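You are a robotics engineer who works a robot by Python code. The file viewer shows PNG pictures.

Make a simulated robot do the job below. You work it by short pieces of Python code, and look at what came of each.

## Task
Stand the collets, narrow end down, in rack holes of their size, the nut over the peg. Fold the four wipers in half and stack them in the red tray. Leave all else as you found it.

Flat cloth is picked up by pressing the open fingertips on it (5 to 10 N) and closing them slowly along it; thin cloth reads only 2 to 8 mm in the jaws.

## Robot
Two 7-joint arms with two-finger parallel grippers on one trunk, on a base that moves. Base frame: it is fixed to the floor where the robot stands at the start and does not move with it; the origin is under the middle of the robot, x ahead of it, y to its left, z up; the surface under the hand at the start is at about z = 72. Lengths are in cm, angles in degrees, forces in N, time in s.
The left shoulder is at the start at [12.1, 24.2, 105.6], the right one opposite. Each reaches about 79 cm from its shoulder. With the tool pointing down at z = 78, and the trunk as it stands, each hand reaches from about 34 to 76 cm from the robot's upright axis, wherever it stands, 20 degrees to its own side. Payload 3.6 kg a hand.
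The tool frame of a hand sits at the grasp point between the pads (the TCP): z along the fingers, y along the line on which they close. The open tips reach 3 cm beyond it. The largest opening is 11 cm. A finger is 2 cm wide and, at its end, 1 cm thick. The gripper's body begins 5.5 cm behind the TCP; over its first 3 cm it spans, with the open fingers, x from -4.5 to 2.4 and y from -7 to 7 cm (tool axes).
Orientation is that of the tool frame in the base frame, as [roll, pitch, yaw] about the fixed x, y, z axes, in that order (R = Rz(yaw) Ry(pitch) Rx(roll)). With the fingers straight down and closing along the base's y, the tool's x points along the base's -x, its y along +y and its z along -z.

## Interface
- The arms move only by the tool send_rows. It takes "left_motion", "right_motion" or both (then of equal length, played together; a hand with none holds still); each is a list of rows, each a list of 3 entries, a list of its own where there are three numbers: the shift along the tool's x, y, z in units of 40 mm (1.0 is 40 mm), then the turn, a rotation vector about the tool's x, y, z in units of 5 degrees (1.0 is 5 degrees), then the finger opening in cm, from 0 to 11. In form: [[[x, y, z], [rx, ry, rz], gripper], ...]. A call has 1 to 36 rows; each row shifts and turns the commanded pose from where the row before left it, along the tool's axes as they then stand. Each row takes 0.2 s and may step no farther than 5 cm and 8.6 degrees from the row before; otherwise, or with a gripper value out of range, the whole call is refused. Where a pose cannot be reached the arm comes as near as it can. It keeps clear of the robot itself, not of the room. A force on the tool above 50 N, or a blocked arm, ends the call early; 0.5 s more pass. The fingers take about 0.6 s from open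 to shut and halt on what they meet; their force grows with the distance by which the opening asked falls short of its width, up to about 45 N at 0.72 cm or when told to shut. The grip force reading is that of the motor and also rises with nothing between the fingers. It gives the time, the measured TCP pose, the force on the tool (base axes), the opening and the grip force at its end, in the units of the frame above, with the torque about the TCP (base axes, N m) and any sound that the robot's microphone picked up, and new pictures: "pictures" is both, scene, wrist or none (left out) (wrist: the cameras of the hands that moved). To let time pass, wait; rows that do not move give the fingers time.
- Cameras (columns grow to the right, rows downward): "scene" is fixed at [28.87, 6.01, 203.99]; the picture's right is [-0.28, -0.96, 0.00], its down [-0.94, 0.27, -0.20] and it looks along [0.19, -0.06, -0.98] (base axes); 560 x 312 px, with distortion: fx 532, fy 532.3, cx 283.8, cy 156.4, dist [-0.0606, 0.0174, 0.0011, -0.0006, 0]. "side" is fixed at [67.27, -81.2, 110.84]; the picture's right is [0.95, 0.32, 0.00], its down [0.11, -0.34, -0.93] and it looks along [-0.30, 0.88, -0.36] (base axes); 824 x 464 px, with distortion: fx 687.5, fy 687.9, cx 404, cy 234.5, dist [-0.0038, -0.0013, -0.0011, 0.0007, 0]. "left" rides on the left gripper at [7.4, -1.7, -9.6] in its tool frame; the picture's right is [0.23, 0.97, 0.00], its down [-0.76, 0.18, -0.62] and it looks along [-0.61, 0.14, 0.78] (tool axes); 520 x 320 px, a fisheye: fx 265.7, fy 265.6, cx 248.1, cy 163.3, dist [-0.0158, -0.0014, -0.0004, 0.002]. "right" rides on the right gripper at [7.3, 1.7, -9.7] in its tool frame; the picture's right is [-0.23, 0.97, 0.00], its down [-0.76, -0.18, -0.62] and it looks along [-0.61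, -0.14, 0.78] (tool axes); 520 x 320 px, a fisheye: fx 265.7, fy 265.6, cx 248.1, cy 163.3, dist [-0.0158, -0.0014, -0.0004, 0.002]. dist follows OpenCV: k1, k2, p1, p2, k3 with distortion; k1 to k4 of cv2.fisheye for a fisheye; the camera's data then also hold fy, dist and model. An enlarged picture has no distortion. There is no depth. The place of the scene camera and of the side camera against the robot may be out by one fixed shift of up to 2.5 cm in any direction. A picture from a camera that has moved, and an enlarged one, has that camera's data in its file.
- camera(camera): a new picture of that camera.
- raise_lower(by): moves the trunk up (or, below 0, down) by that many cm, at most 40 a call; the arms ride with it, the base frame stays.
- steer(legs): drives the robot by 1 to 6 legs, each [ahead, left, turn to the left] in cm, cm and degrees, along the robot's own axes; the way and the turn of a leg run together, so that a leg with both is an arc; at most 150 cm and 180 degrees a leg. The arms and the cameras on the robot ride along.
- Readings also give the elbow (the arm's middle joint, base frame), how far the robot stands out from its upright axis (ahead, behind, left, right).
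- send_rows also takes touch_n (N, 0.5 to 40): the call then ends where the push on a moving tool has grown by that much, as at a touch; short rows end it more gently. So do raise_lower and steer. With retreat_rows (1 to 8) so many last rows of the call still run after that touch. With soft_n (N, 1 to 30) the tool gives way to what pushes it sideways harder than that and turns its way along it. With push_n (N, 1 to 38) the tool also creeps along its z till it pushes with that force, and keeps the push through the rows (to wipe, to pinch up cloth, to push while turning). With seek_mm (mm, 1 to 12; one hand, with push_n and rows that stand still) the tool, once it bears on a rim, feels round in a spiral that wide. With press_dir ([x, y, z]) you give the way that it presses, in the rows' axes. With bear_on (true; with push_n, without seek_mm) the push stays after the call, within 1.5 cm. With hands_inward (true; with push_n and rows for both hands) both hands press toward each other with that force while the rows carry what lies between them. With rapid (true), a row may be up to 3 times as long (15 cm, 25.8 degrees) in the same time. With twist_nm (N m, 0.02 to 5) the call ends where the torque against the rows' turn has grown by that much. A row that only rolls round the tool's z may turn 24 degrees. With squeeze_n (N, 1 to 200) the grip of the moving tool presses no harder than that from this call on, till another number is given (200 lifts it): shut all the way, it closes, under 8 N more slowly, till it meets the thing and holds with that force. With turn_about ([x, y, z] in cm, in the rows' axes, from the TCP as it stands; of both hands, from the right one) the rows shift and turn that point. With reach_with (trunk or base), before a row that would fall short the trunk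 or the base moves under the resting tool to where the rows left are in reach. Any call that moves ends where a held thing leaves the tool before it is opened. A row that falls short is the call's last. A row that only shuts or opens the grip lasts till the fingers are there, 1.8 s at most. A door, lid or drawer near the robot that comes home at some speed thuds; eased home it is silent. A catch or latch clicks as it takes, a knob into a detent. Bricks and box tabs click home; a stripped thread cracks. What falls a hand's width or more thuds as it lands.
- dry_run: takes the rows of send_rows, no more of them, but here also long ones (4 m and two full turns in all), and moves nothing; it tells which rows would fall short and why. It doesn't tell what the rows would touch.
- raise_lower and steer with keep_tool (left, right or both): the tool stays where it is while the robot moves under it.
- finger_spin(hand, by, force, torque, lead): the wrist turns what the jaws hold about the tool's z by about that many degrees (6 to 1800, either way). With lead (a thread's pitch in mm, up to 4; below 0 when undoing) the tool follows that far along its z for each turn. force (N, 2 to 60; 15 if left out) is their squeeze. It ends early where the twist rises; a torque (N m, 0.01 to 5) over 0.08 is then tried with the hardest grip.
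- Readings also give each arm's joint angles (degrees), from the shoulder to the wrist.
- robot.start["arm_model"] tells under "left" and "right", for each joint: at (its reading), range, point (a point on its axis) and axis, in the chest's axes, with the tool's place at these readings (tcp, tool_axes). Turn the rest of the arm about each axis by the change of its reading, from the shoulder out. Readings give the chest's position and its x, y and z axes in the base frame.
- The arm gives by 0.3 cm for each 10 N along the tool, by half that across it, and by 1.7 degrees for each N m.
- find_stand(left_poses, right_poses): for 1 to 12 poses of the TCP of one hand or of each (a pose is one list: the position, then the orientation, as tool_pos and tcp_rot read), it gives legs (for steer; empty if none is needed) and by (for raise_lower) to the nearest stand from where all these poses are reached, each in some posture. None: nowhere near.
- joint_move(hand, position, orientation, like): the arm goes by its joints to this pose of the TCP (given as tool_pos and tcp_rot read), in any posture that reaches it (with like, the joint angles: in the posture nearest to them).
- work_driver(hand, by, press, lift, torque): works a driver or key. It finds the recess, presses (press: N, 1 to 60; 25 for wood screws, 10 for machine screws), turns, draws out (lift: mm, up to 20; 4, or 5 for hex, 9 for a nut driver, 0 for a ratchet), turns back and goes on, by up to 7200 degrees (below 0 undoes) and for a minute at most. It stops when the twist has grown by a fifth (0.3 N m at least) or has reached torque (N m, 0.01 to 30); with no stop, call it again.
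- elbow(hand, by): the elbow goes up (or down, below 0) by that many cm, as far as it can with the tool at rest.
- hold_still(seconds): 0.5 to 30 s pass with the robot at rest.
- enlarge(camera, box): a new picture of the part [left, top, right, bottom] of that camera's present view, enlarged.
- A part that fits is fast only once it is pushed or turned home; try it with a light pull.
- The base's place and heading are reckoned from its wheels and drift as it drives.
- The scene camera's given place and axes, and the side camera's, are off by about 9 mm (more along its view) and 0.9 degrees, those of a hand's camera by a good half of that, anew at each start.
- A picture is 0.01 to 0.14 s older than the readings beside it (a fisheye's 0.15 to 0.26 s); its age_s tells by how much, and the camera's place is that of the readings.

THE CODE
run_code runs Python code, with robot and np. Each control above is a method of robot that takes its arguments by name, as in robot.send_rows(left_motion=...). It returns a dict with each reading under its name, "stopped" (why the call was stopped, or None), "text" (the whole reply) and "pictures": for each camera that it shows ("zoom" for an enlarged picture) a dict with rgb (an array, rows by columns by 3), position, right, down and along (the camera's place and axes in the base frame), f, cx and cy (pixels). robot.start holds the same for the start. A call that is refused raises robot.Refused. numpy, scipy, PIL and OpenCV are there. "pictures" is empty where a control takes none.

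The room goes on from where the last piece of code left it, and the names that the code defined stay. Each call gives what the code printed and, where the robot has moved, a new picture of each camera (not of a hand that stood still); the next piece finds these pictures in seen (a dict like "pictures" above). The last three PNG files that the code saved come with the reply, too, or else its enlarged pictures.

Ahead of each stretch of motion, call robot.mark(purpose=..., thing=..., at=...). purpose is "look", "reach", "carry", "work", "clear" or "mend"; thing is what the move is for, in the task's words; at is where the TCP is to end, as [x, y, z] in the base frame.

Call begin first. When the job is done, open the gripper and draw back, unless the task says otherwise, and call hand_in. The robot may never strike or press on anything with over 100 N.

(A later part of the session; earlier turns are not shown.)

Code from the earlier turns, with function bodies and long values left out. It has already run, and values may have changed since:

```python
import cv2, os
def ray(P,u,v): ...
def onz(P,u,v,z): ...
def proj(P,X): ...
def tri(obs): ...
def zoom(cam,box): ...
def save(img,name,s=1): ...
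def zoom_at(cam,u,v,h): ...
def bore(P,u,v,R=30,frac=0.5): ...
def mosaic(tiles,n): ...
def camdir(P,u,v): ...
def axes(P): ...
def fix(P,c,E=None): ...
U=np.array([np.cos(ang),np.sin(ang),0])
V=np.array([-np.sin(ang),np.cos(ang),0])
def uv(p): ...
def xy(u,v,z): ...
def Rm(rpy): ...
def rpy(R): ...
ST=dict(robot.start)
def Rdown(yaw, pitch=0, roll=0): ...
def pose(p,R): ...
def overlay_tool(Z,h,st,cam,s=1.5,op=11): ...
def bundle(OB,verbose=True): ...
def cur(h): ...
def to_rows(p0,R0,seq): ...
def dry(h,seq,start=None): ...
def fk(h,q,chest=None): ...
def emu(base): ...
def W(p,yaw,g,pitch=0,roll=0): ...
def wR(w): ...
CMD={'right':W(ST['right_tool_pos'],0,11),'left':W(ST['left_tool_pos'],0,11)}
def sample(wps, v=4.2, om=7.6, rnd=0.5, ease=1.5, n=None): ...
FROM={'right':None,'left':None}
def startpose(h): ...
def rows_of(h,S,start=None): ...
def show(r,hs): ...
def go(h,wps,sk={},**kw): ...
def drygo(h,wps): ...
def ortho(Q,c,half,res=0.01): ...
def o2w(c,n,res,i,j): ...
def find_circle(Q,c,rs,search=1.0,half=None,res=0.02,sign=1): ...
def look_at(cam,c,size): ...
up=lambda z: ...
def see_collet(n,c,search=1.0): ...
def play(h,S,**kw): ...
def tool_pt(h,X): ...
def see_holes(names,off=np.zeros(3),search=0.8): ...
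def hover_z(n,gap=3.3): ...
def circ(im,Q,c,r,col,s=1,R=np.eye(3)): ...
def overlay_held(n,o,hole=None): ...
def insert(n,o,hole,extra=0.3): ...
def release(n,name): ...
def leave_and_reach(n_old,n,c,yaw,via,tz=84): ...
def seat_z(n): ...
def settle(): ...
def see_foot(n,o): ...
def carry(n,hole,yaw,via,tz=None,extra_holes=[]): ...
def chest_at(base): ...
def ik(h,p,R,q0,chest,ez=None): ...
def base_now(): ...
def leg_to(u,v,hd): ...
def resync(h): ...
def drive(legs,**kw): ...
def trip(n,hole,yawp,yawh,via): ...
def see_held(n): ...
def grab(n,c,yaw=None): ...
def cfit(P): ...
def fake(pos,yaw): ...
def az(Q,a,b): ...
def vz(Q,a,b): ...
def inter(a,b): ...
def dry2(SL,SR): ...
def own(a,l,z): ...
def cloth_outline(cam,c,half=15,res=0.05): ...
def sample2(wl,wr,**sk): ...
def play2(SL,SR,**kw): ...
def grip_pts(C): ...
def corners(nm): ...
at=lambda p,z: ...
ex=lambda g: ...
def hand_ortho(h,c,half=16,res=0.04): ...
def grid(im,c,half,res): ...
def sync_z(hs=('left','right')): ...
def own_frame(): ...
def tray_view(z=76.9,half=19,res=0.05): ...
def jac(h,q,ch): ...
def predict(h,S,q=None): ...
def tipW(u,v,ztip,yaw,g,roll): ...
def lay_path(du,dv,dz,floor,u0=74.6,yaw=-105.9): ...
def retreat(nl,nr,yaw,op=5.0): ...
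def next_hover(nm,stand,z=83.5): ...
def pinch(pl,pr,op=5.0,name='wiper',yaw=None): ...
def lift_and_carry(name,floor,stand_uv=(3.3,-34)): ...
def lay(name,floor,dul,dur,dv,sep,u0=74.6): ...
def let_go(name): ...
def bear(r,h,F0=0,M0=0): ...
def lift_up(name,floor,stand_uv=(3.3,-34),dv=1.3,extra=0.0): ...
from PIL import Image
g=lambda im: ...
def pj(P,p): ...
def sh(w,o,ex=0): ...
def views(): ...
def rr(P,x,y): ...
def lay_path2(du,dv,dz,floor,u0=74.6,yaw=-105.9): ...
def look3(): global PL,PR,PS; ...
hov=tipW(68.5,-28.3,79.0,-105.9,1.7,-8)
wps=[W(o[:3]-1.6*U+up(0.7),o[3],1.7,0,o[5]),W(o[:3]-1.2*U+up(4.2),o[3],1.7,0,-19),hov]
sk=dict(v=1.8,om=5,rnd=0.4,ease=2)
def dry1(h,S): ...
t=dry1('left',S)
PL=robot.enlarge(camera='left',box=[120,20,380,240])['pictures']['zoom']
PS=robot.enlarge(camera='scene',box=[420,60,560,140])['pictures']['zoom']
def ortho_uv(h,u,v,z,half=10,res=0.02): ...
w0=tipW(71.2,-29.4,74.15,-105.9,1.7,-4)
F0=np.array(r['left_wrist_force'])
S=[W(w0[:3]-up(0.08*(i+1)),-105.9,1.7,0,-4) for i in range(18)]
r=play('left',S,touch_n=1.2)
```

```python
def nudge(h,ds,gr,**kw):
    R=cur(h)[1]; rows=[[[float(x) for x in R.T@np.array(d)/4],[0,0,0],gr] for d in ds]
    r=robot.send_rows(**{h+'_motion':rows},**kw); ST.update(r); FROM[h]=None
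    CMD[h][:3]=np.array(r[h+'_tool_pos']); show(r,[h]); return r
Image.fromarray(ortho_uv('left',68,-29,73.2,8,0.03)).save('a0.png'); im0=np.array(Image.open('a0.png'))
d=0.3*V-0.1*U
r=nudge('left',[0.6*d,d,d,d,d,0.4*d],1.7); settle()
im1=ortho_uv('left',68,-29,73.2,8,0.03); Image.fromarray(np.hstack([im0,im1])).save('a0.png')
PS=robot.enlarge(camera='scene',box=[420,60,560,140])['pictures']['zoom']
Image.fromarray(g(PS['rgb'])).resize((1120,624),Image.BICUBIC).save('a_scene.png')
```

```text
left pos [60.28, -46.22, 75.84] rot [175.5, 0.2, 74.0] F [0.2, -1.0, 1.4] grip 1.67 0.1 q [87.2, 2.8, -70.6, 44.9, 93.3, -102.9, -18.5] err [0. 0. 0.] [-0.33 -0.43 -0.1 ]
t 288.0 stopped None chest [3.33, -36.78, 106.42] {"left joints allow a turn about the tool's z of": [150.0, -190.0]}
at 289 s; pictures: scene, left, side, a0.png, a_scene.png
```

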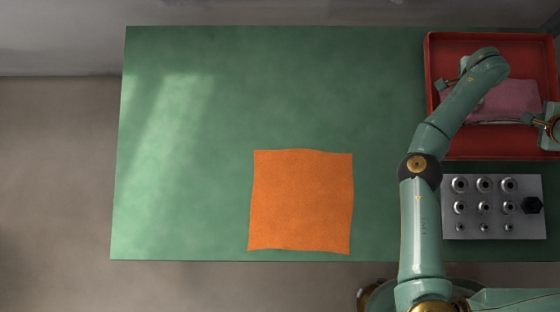

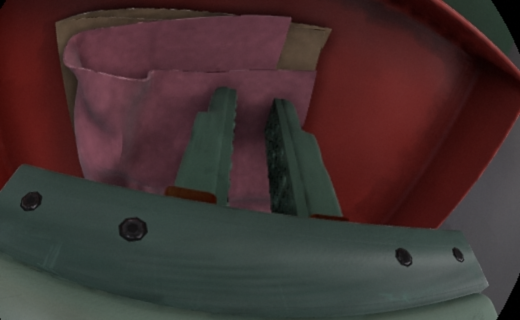

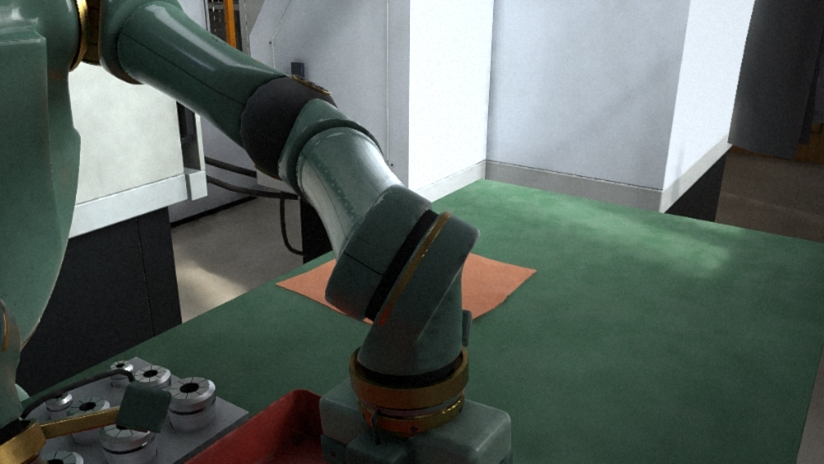

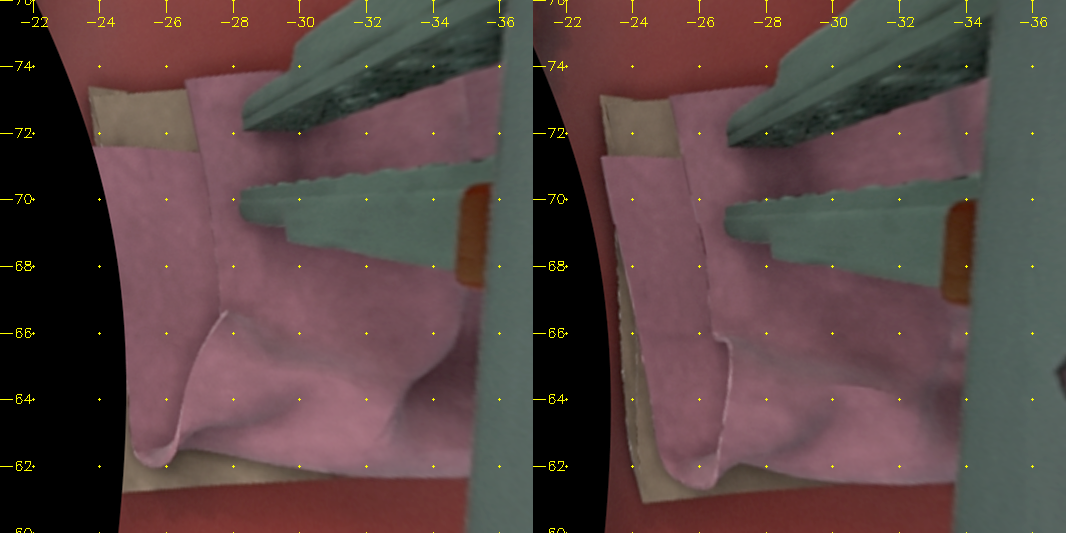

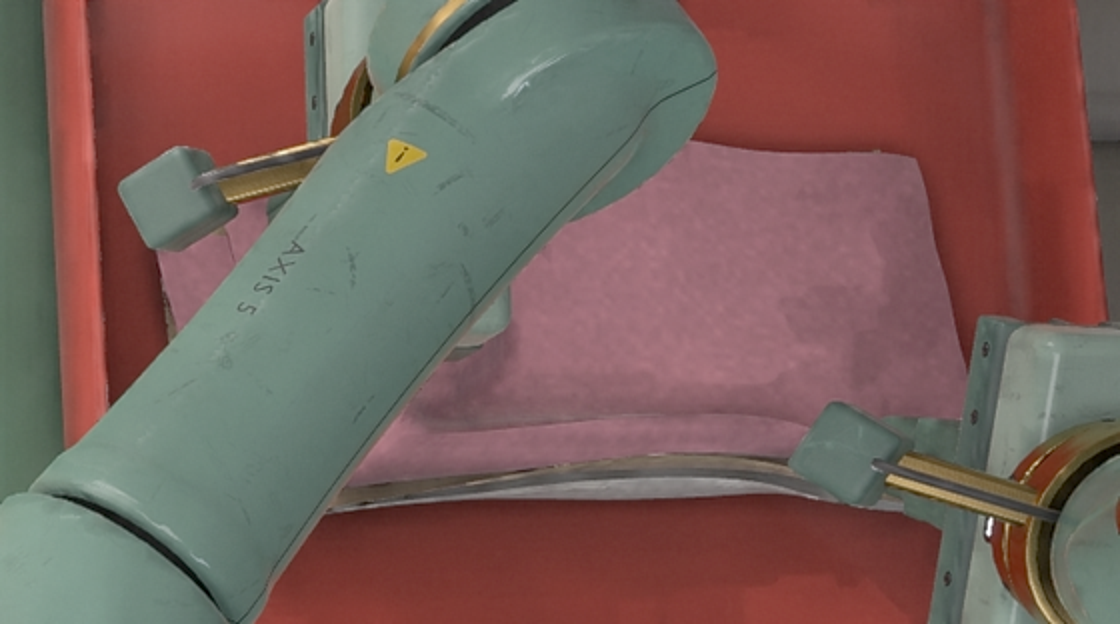

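```python
im0=im1
d=0.25*V-0.2*U
r=nudge('left',[up(0.07)+0.3*d,d,d,d,d,0.5*d],1.7); settle()
im1=ortho_uv('left',68,-29,73.2,8,0.03); Image.fromarray(np.hstack([im0,im1])).save('a0.png')
PS=robot.enlarge(camera='scene',box=[420,60,560,140])['pictures']['zoom']
Image.fromarray(g(PS['rgb'])).resize((1120,624),Image.BICUBIC).save('a_scene.png')
```

```text
left pos [59.72, -44.78, 75.97] rot [175.5, 0.2, 74.0] F [0.2, -0.6, 0.9] grip 1.67 0.0 q [86.1, 7.1, -70.7, 52.3, 94.5, -105.0, -14.9] err [0. 0. 0.] [-0.33 -0.43 -0.1 ]
t 290.0 stopped None chest [3.33, -36.78, 106.42] {"left joints allow a turn about the tool's z of": [150.0, -190.0]}
at 291 s; pictures: scene, left, side, a0.png, a_scene.png
```

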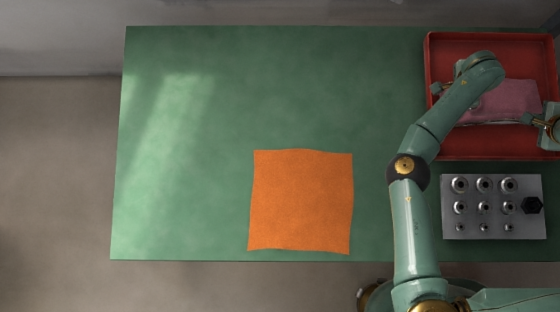

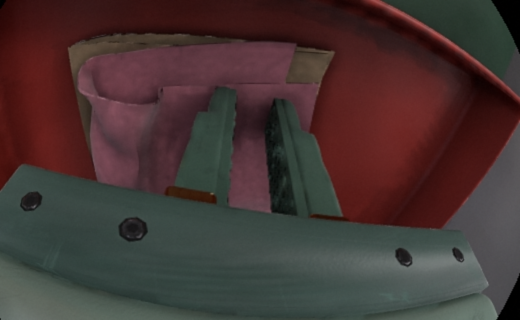

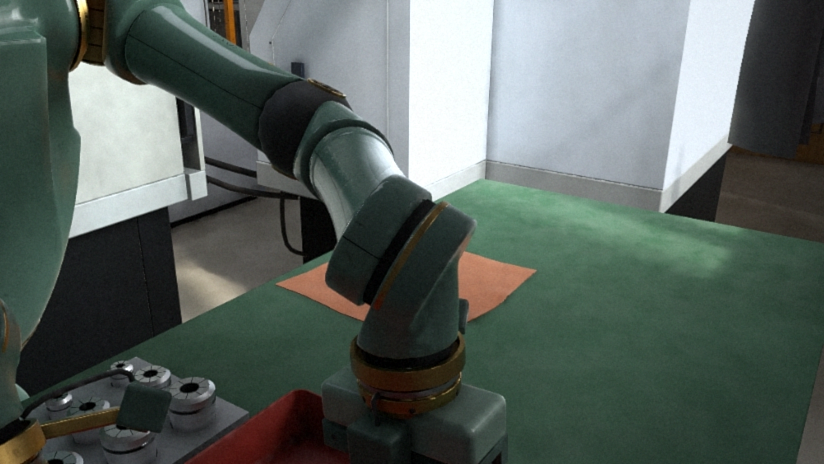

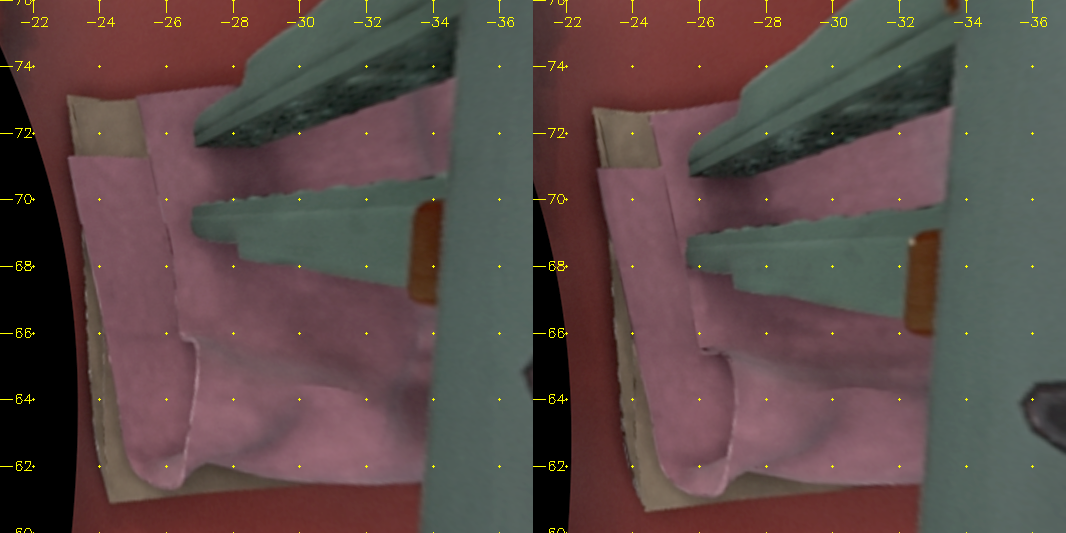

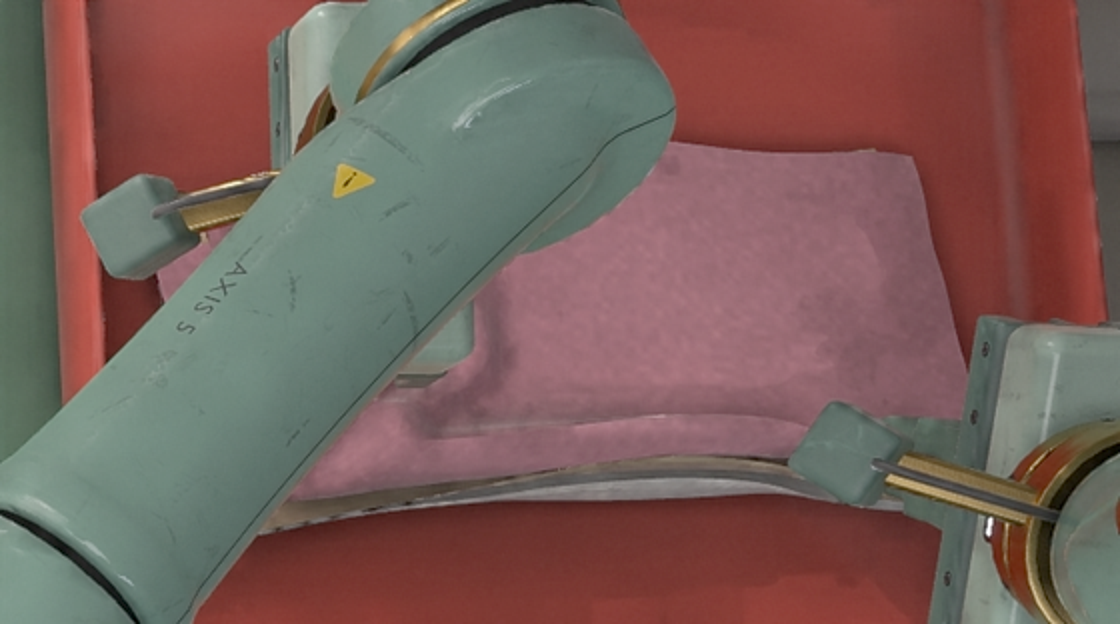

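```python
im0=im1
ds=[up(0.25)-0.3*U-0.3*V,-0.9*U-0.5*V+up(0.05),-1.0*U-0.4*V+up(0.1),-1.0*U-0.2*V+up(0.2),-1.0*U+up(0.25),-0.9*U+up(0.2),-0.5*U+up(0.1)]
robot.mark(purpose='mend',thing='pink wiper',at=[float(x) for x in cur('left')[0]+sum(ds)])
r=nudge('left',ds,1.7); settle()
im1=ortho_uv('left',66,-29,73.2,8,0.03); Image.fromarray(np.hstack([im0,im1])).save('a0.png')
PS=robot.enlarge(camera='scene',box=[420,60,560,140])['pictures']['zoom']
Image.fromarray(g(PS['rgb'])).resize((1120,624),Image.BICUBIC).save('a_scene.png')
PL=robot.enlarge(camera='left',box=[120,0,380,200])['pictures']['zoom']
Image.fromarray(g(PL['rgb'])).resize((900,900),Image.BICUBIC).save('a_left.png')
```

```text
left pos [53.95, -44.59, 77.09] rot [175.4, 0.2, 74.0] F [0.4, -0.4, 0.3] grip 1.67 0.0 q [84.3, 14.1, -73.3, 74.1, 99.1, -111.5, 2.4] err [0. 0. 0.] [-0.36 -0.52 -0.1 ]
t 292.4 stopped None chest [3.34, -36.77, 106.42] {"left joints allow a turn about the tool's z of": [170.0, -170.0]}
at 293 s; pictures: scene, left, side, a0.png, a_scene.png, a_left.png
```

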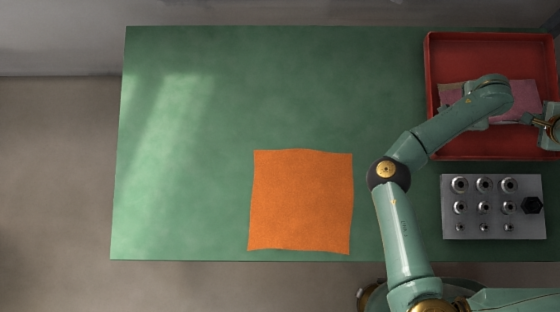

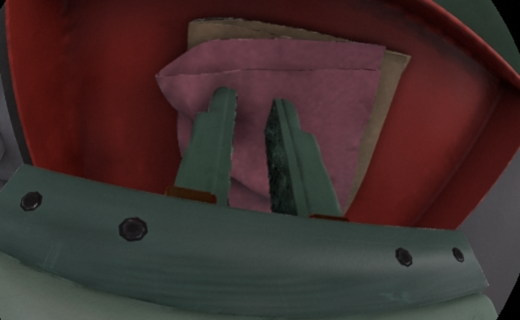

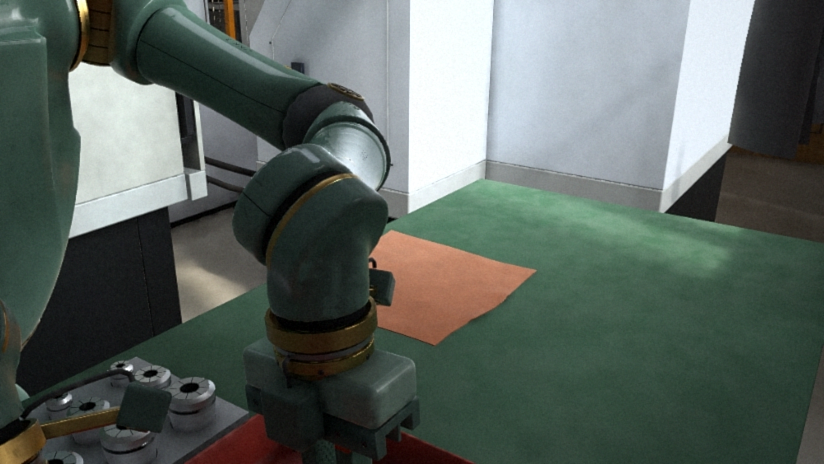

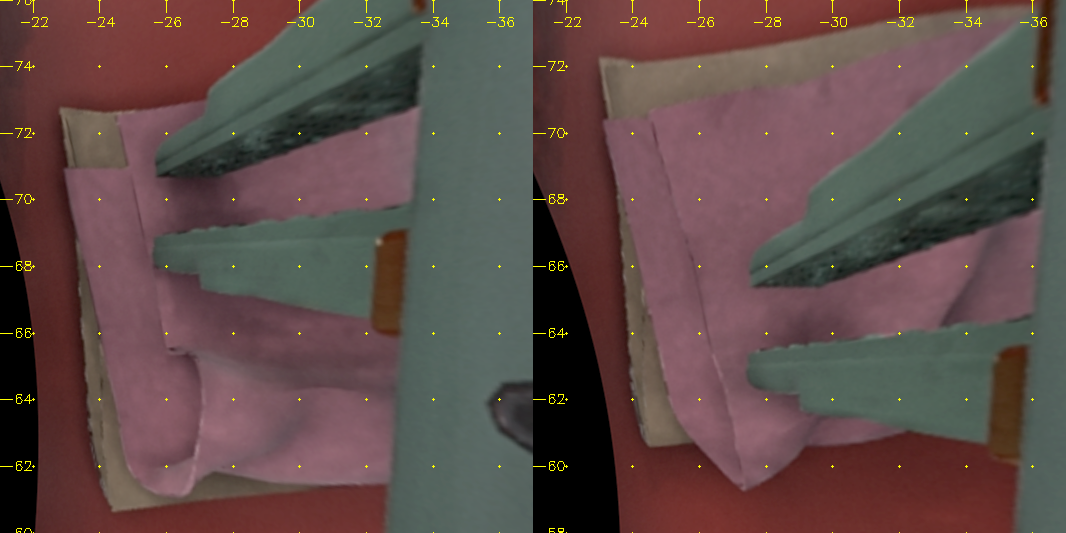

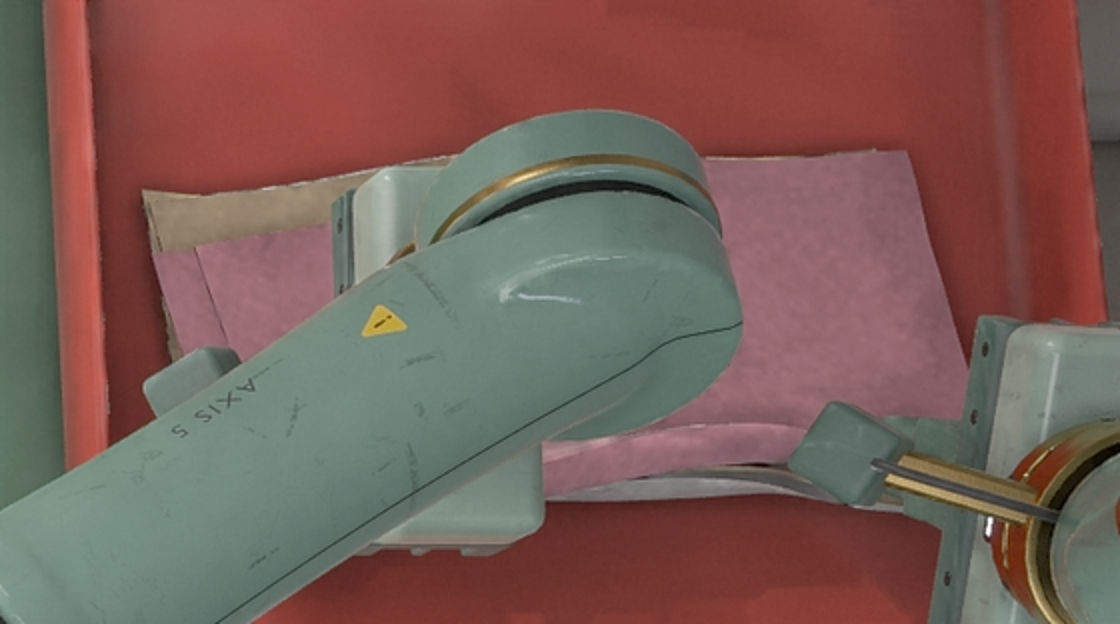

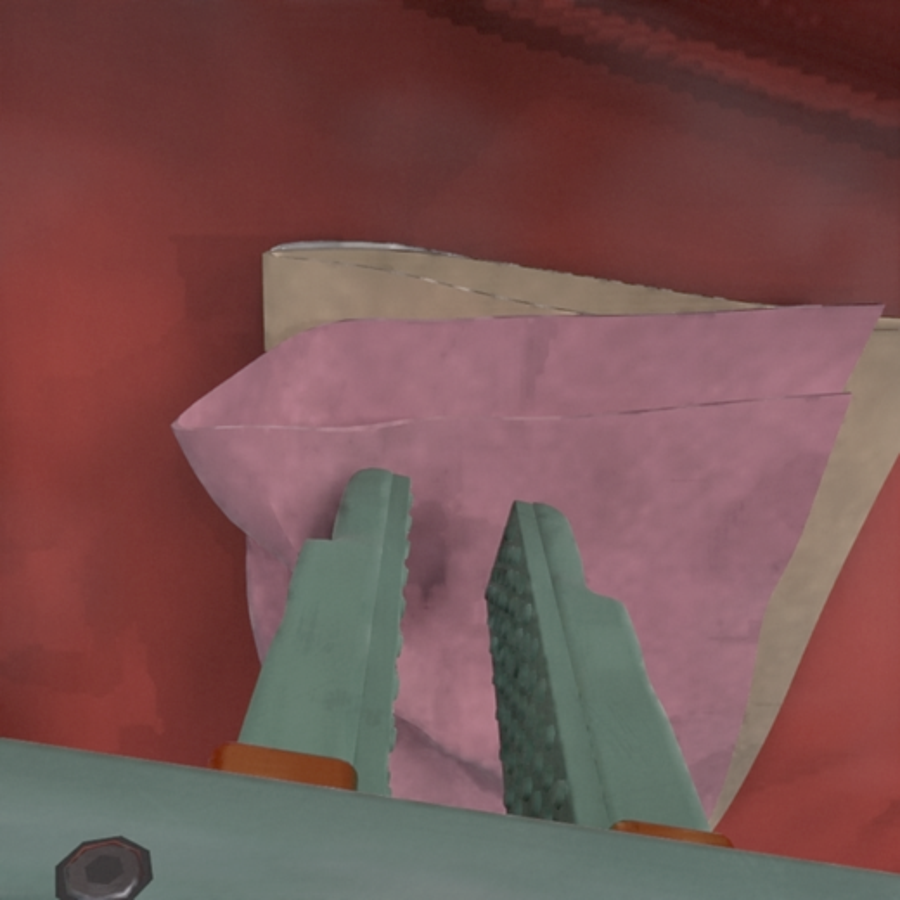

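```python
a=CMD['left'].copy(); a[3:6]=[-105.9,0,-4]; a[6]=1.7; CMD['left']=a
b=CMD['right'].copy(); b1=b.copy(); b1[6]=1.9; b1[:3]+=up(0.25)-0.3*U
robot.mark(purpose='clear',thing='pink wiper',at=[float(x) for x in b[:3]+up(9)])
r=play('right',[b1,b1])
wl=[W(a[:3]+up(1.0)-0.3*U,-105.9,1.7,0,-4),W(a[:3]+up(5)-1*U,-105.9,2.5,0,-3),W(a[:3]+up(9.5)-3*U+1*V,-105.9,3.5,0,0)]
wr=[W(b1[:3]-2.2*U+up(0.7),b1[3],1.9,0,-25),W(b1[:3]-2.4*U+up(5),b1[3],2.5,0,-17),W(b1[:3]-2.0*U+up(9.5)+1*V,-105.9,3.5,0,-8)]
SL,SR=sample2(wl,wr,v=2.0,om=5,rnd=0.4,ease=2); t=dry2(SL,SR); print(t); assert t.startswith('every')
r=play2(SL,SR); settle()
Image.fromarray(ortho_uv('left',66,-34,73.6,14,0.03)).save('a_left.png')
Image.fromarray(ortho_uv('right',66,-40,73.6,14,0.03)).save('a_right.png')
PS=robot.enlarge(camera='scene',box=[420,60,560,140])['pictures']['zoom']
Image.fromarray(g(PS['rgb'])).resize((1120,624),Image.BICUBIC).save('a_scene.png')
```

```text
right pos [47.35, -62.34, 77.59] rot [154.7, -0.4, 72.1] F [0.5, 0.7, 0.9] grip 1.92 0.1 q [101.1, 30.7, -103.7, 101.3, -147.1, 81.9, -31.4] err [ 0.12  0.12 -0.08] [ 0.29 -0.41  0.1 ]
t 293.5 stopped None chest [3.34, -36.78, 106.42] {"right joints allow a turn about the tool's z of": [220.0, -170.0]}
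every row is in reach
left pos [51.32, -42.77, 86.53] rot [179.8, 0.2, 74.1] F [0.4, -0.3, -0.2] grip 3.48 0.0 q [95.9, 18.9, -75.5, 83.6, 121.9, -123.7, 15.8] err [-0.02  0.04 -0.06] [-0.25 -0.14  0.  ]
right pos [45.64, -60.86, 87.1] rot [171.7, -0.4, 74.1] F [0.2, 0.4, -0.1] grip 3.4 0.1 q [112.6, 28.7, -98.6, 96.0, -121.7, 96.4, -51.8] err [ 0.06  0.09 -0.07] [ 0.3 -0.4 -0. ]
t 295.6 stopped None chest [3.34, -36.77, 106.42] {"left joints allow a turn about the tool's z of": [210.0, -200.0], "right joints allow a turn about the tool's z of": [250.0, -120.0]}
elbows [ 45.36  -2.99 101.21] [ 43.58 -71.19 108.7 ]
at 296 s; pictures: scene, right, left, side, a_left.png, a_right.png, a_scene.png
```

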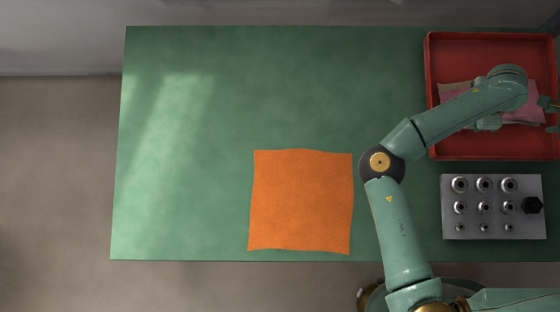

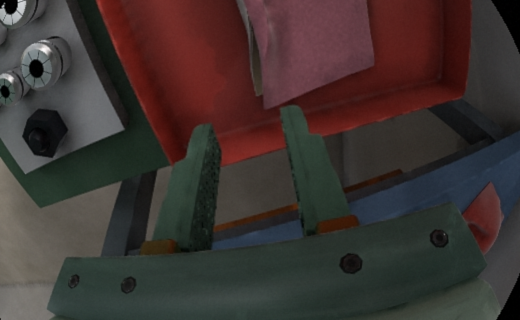

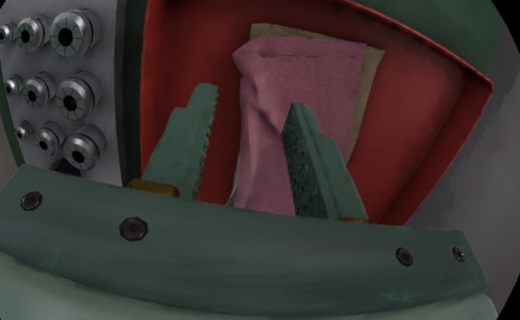

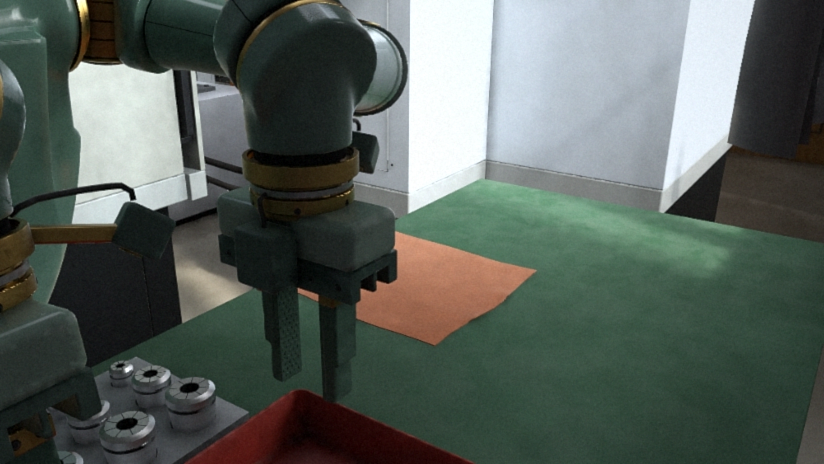

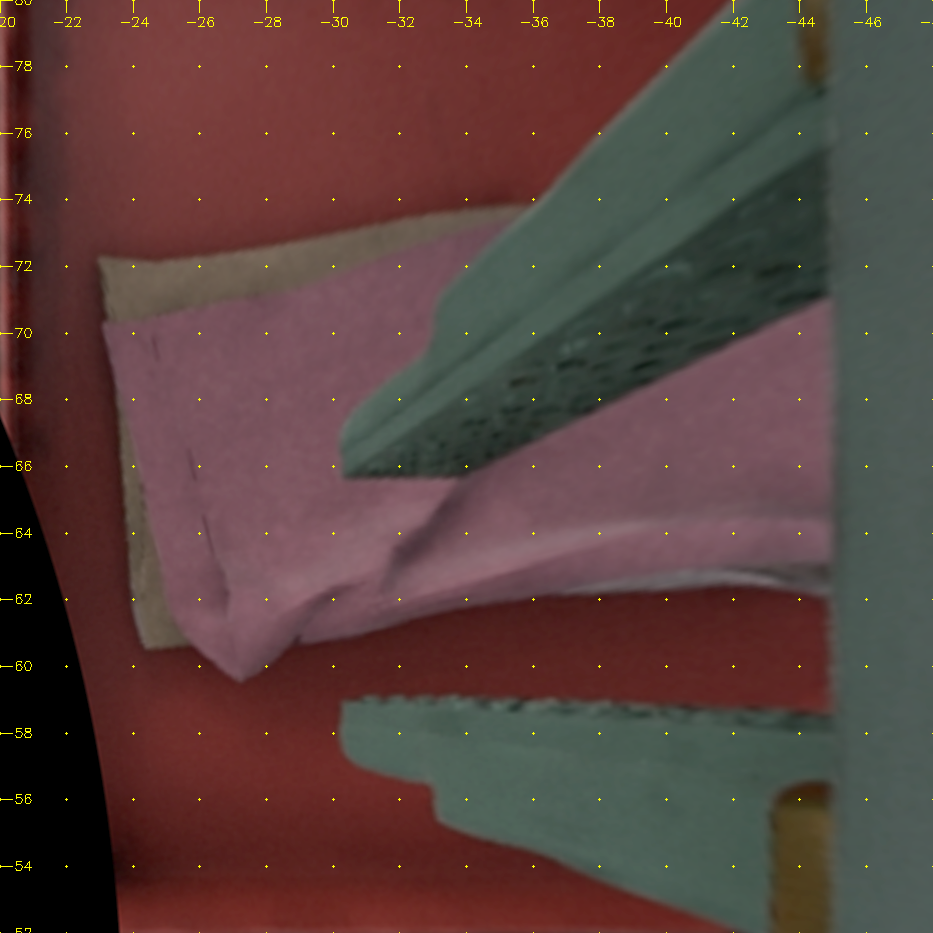

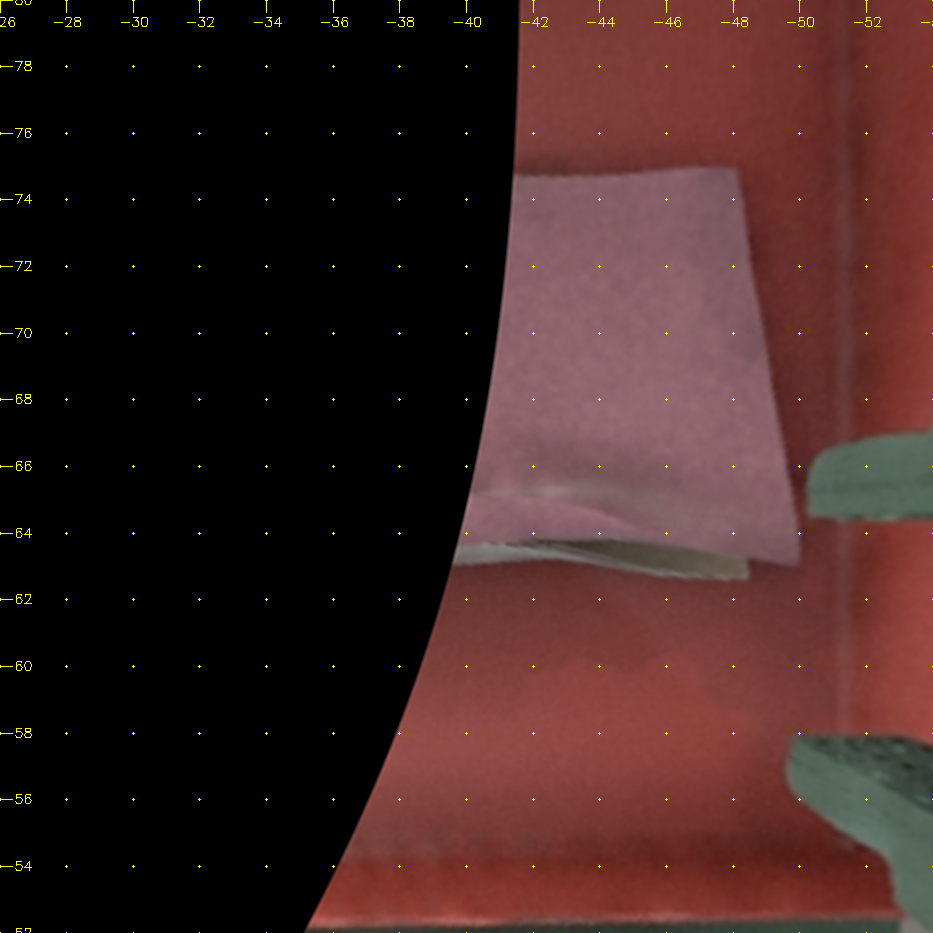

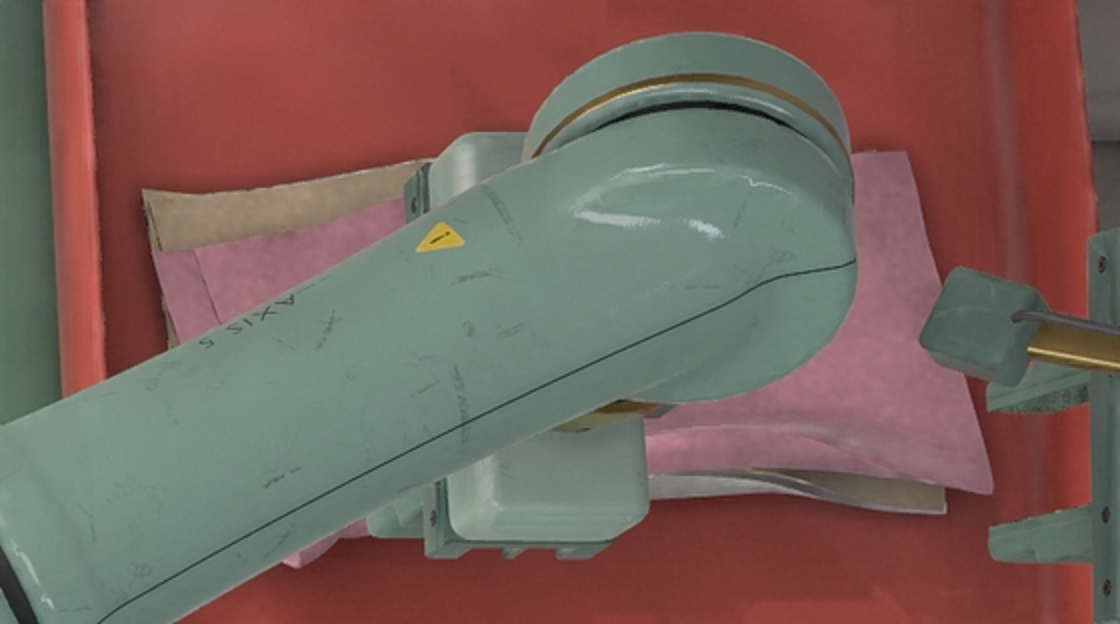

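```python
PL=robot.enlarge(camera='left',box=[170,10,400,220])['pictures']['zoom']
Image.fromarray(g(PL['rgb'])).resize((1040,1040),Image.BICUBIC).save('a_left.png')
PR=robot.enlarge(camera='right',box=[200,0,390,130])['pictures']['zoom']
Image.fromarray(g(PR['rgb'])).resize((1040,1040),Image.BICUBIC).save('a_right.png')
```

```text
at 296 s; pictures: a_left.png, a_right.png
```

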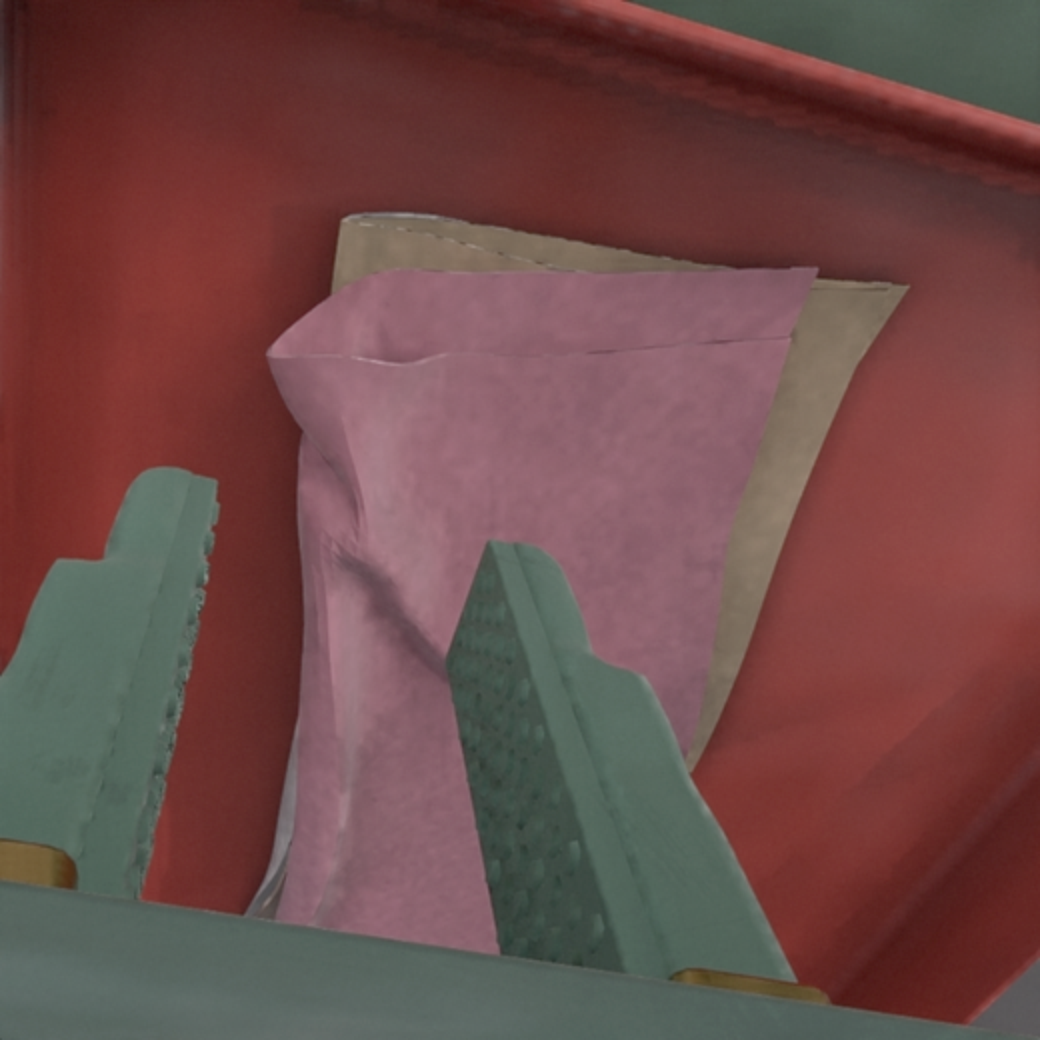

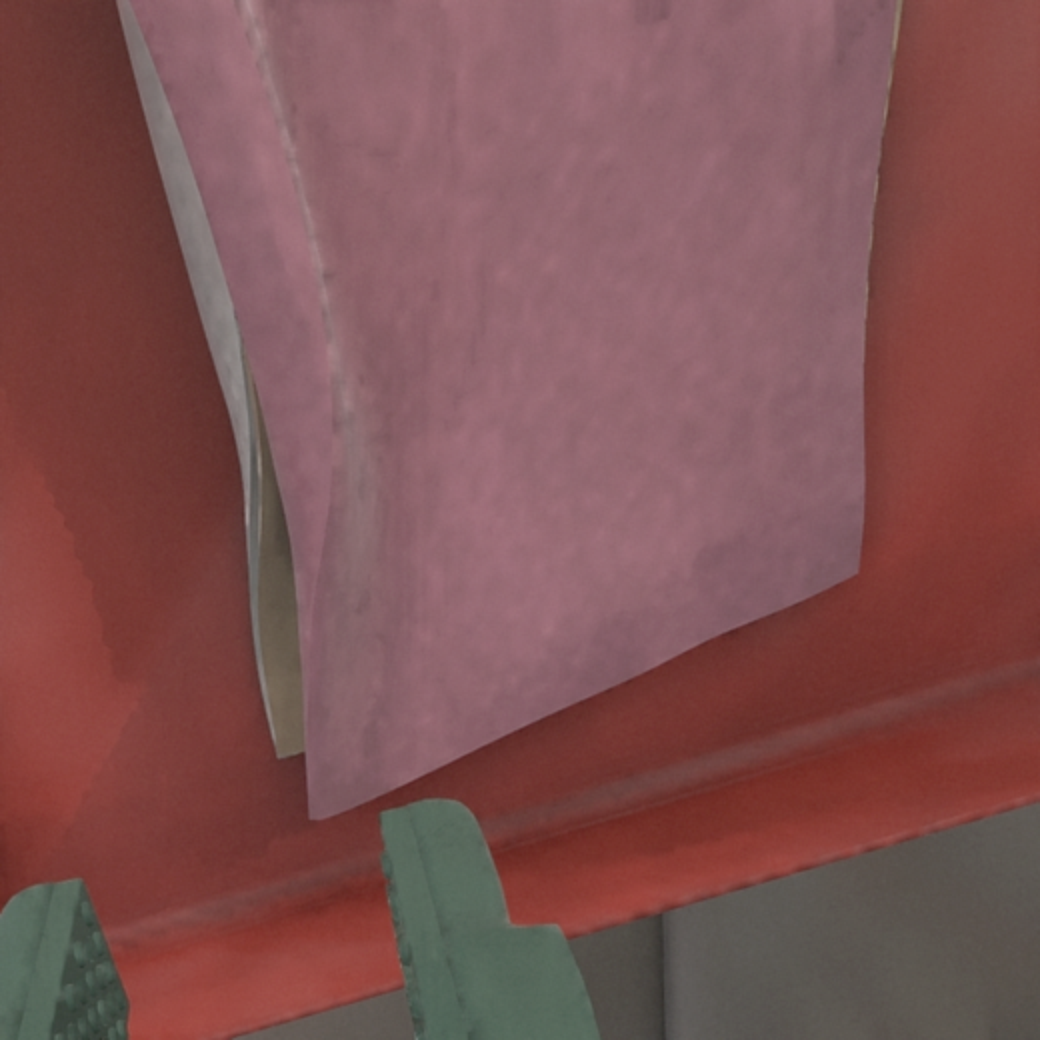

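```python
print({k_:uv(np.array(c)).round(1).tolist() for k_,c in corners('or').items()})
b0,Rb,hd=own_frame(); print(uv(b0),hd)
for sv in (0,4,8):
    nl,nr,yaw=next_hover('or',(2.5,sv,hd),z=86)
    SL,SR=sample2([W(nl,yaw,5),W(at(nl,75.2),yaw,5)],[W(nr,yaw,5),W(at(nr,75.5),yaw,5)],v=3,om=5,rnd=0.1,ease=1)
    print(sv,uv(nl),uv(nr),yaw,dry2(SL,SR)); 
    for h,S in(('left',SL),('right',SR)):
        e=predict(h,S)[-1]; print(h,np.round(e[0]),np.round(e[1]))
```

```text
{'FL': [55.3, 22.5, 72.2], 'FR': [54.4, -2.2, 72.1], 'NL': [30.4, 23.7, 72.1], 'NR': [29.5, -0.9, 72.2]}
[  3.09 -34.41   0.  ] -16.176781444905902
0 [ 42.93 -13.05  86.  ] [ 42.93 -33.63  86.  ] -108.11938468994383 every row is in reach
left [  72.   56.  -77.  131.  101. -110.   17.] [32. 14. 95.]
right [  97.   11. -103.  110. -133.   96.  -15.] [ 46. -62. 100.]
4 [ 42.93 -17.05  86.  ] [ 42.93 -37.63  86.  ] -108.11938468994383 every row is in reach
left [  74.   48.  -80.  130.  102. -113.   25.] [35. 11. 94.]
right [  97.   18. -103.  116. -134.   95.  -17.] [ 45. -66. 100.]
8 [ 42.93 -21.05  86.  ] [ 42.93 -41.63  86.  ] -108.11938468994383 every row is in reach
left [  77.   40.  -83.  127.  103. -115.   31.] [38.  7. 94.]
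right [  98.   26. -104.  121. -135.   94.  -19.] [ 44. -70. 101.]
at 296 s; pictures: scene, side
```

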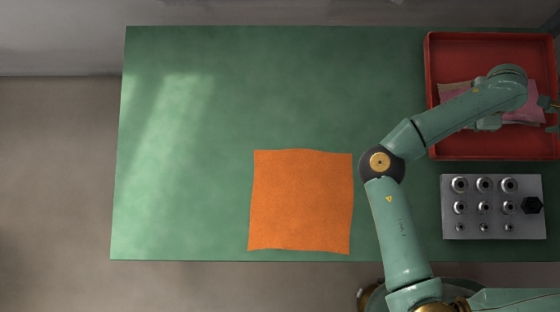

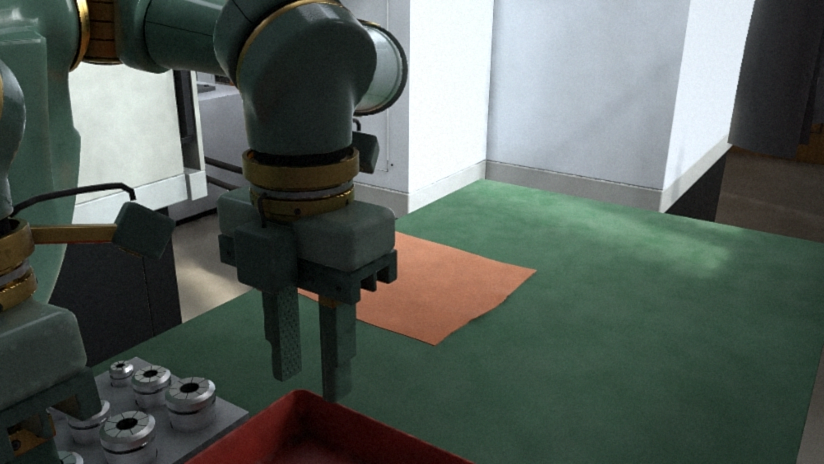

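```python
stand=(2.5,2.0,-16.0)
nl,nr,yaw=next_hover('or',stand,z=85.5)
SL,SR=sample2([W(nl,yaw,5)],[W(nr,yaw,5)],v=3.2,om=5,rnd=0.1,ease=2); t=dry2(SL,SR); print(t); assert t.startswith('every')
gl,gr_,yw=grip_pts(corners('or'))
robot.mark(purpose='reach',thing='orange wiper',at=[float(x) for x in at(gr_,75.3)])
r=play2(SL,SR)
r=drive([leg_to(*stand)]); settle()
b0,Rb,hd=own_frame(); print(uv(b0),hd,uv(cur('left')[0]),uv(cur('right')[0]))
c=xy(42.4,10.8,72.15)
Image.fromarray(ortho_uv('left',42.4,14,72.15,15,0.03)).save('a_left.png')
Image.fromarray(ortho_uv('right',42.4,4,72.15,15,0.03)).save('a_right.png')
```

```text
every row is in reach
left pos [37.13, -26.34, 85.46] rot [179.9, 0.0, 71.7] F [0.4, 0.0, 0.1] grip 4.98 0.1 q [91.9, 52.9, -77.7, 135.7, 125.0, -119.3, 30.0] err [-0.06  0.03 -0.04] [-0.03 -0.09 -0.  ]
right pos [31.55, -46.13, 85.32] rot [179.4, -0.3, 71.5] F [0.5, 0.3, 0.3] grip 4.9 0.0 q [107.8, 15.9, -94.7, 118.0, -123.4, 103.1, -17.8] err [ 0.06  0.02 -0.18] [ 0.1  -0.66 -0.21]
t 298.2 stopped None chest [3.29, -36.74, 106.5] {"left joints allow a turn about the tool's z of": [230.0, -150.0], "right joints allow a turn about the tool's z of": [220.0, -160.0]}
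elbows [ 35.99  12.74 101.41] [ 45.72 -64.53 106.69]
left pos [47.14, 9.49, 85.45] rot [-180.0, -0.1, 71.7] F [-0.1, -0.2, 0.2] grip 4.98 0.0 q [92.0, 52.8, -77.7, 135.6, 125.1, -119.3, 30.0] err [0. 0. 0.] [ 0.09 -0.03 -0.  ]
right pos [41.53, -10.3, 85.39] rot [179.5, -0.3, 71.5] F [0.3, 0.3, -0.2] grip 4.9 0.0 q [107.8, 15.9, -94.6, 118.1, -123.3, 103.1, -17.8] err [0. 0. 0.] [ 0.13 -0.57 -0.  ]
t 300.9 stopped None chest [13.27, -0.9, 106.5] {}
[3.72, 1.55, -16.1] [49.0, 31.0, 54.0, 36.0]
[2.79 2.88 0.  ] -16.17127852856666 [42.75 22.11 85.45] [42.72  1.53 85.36]
at 301 s; pictures: scene, right, left, side, a_left.png, a_right.png
```

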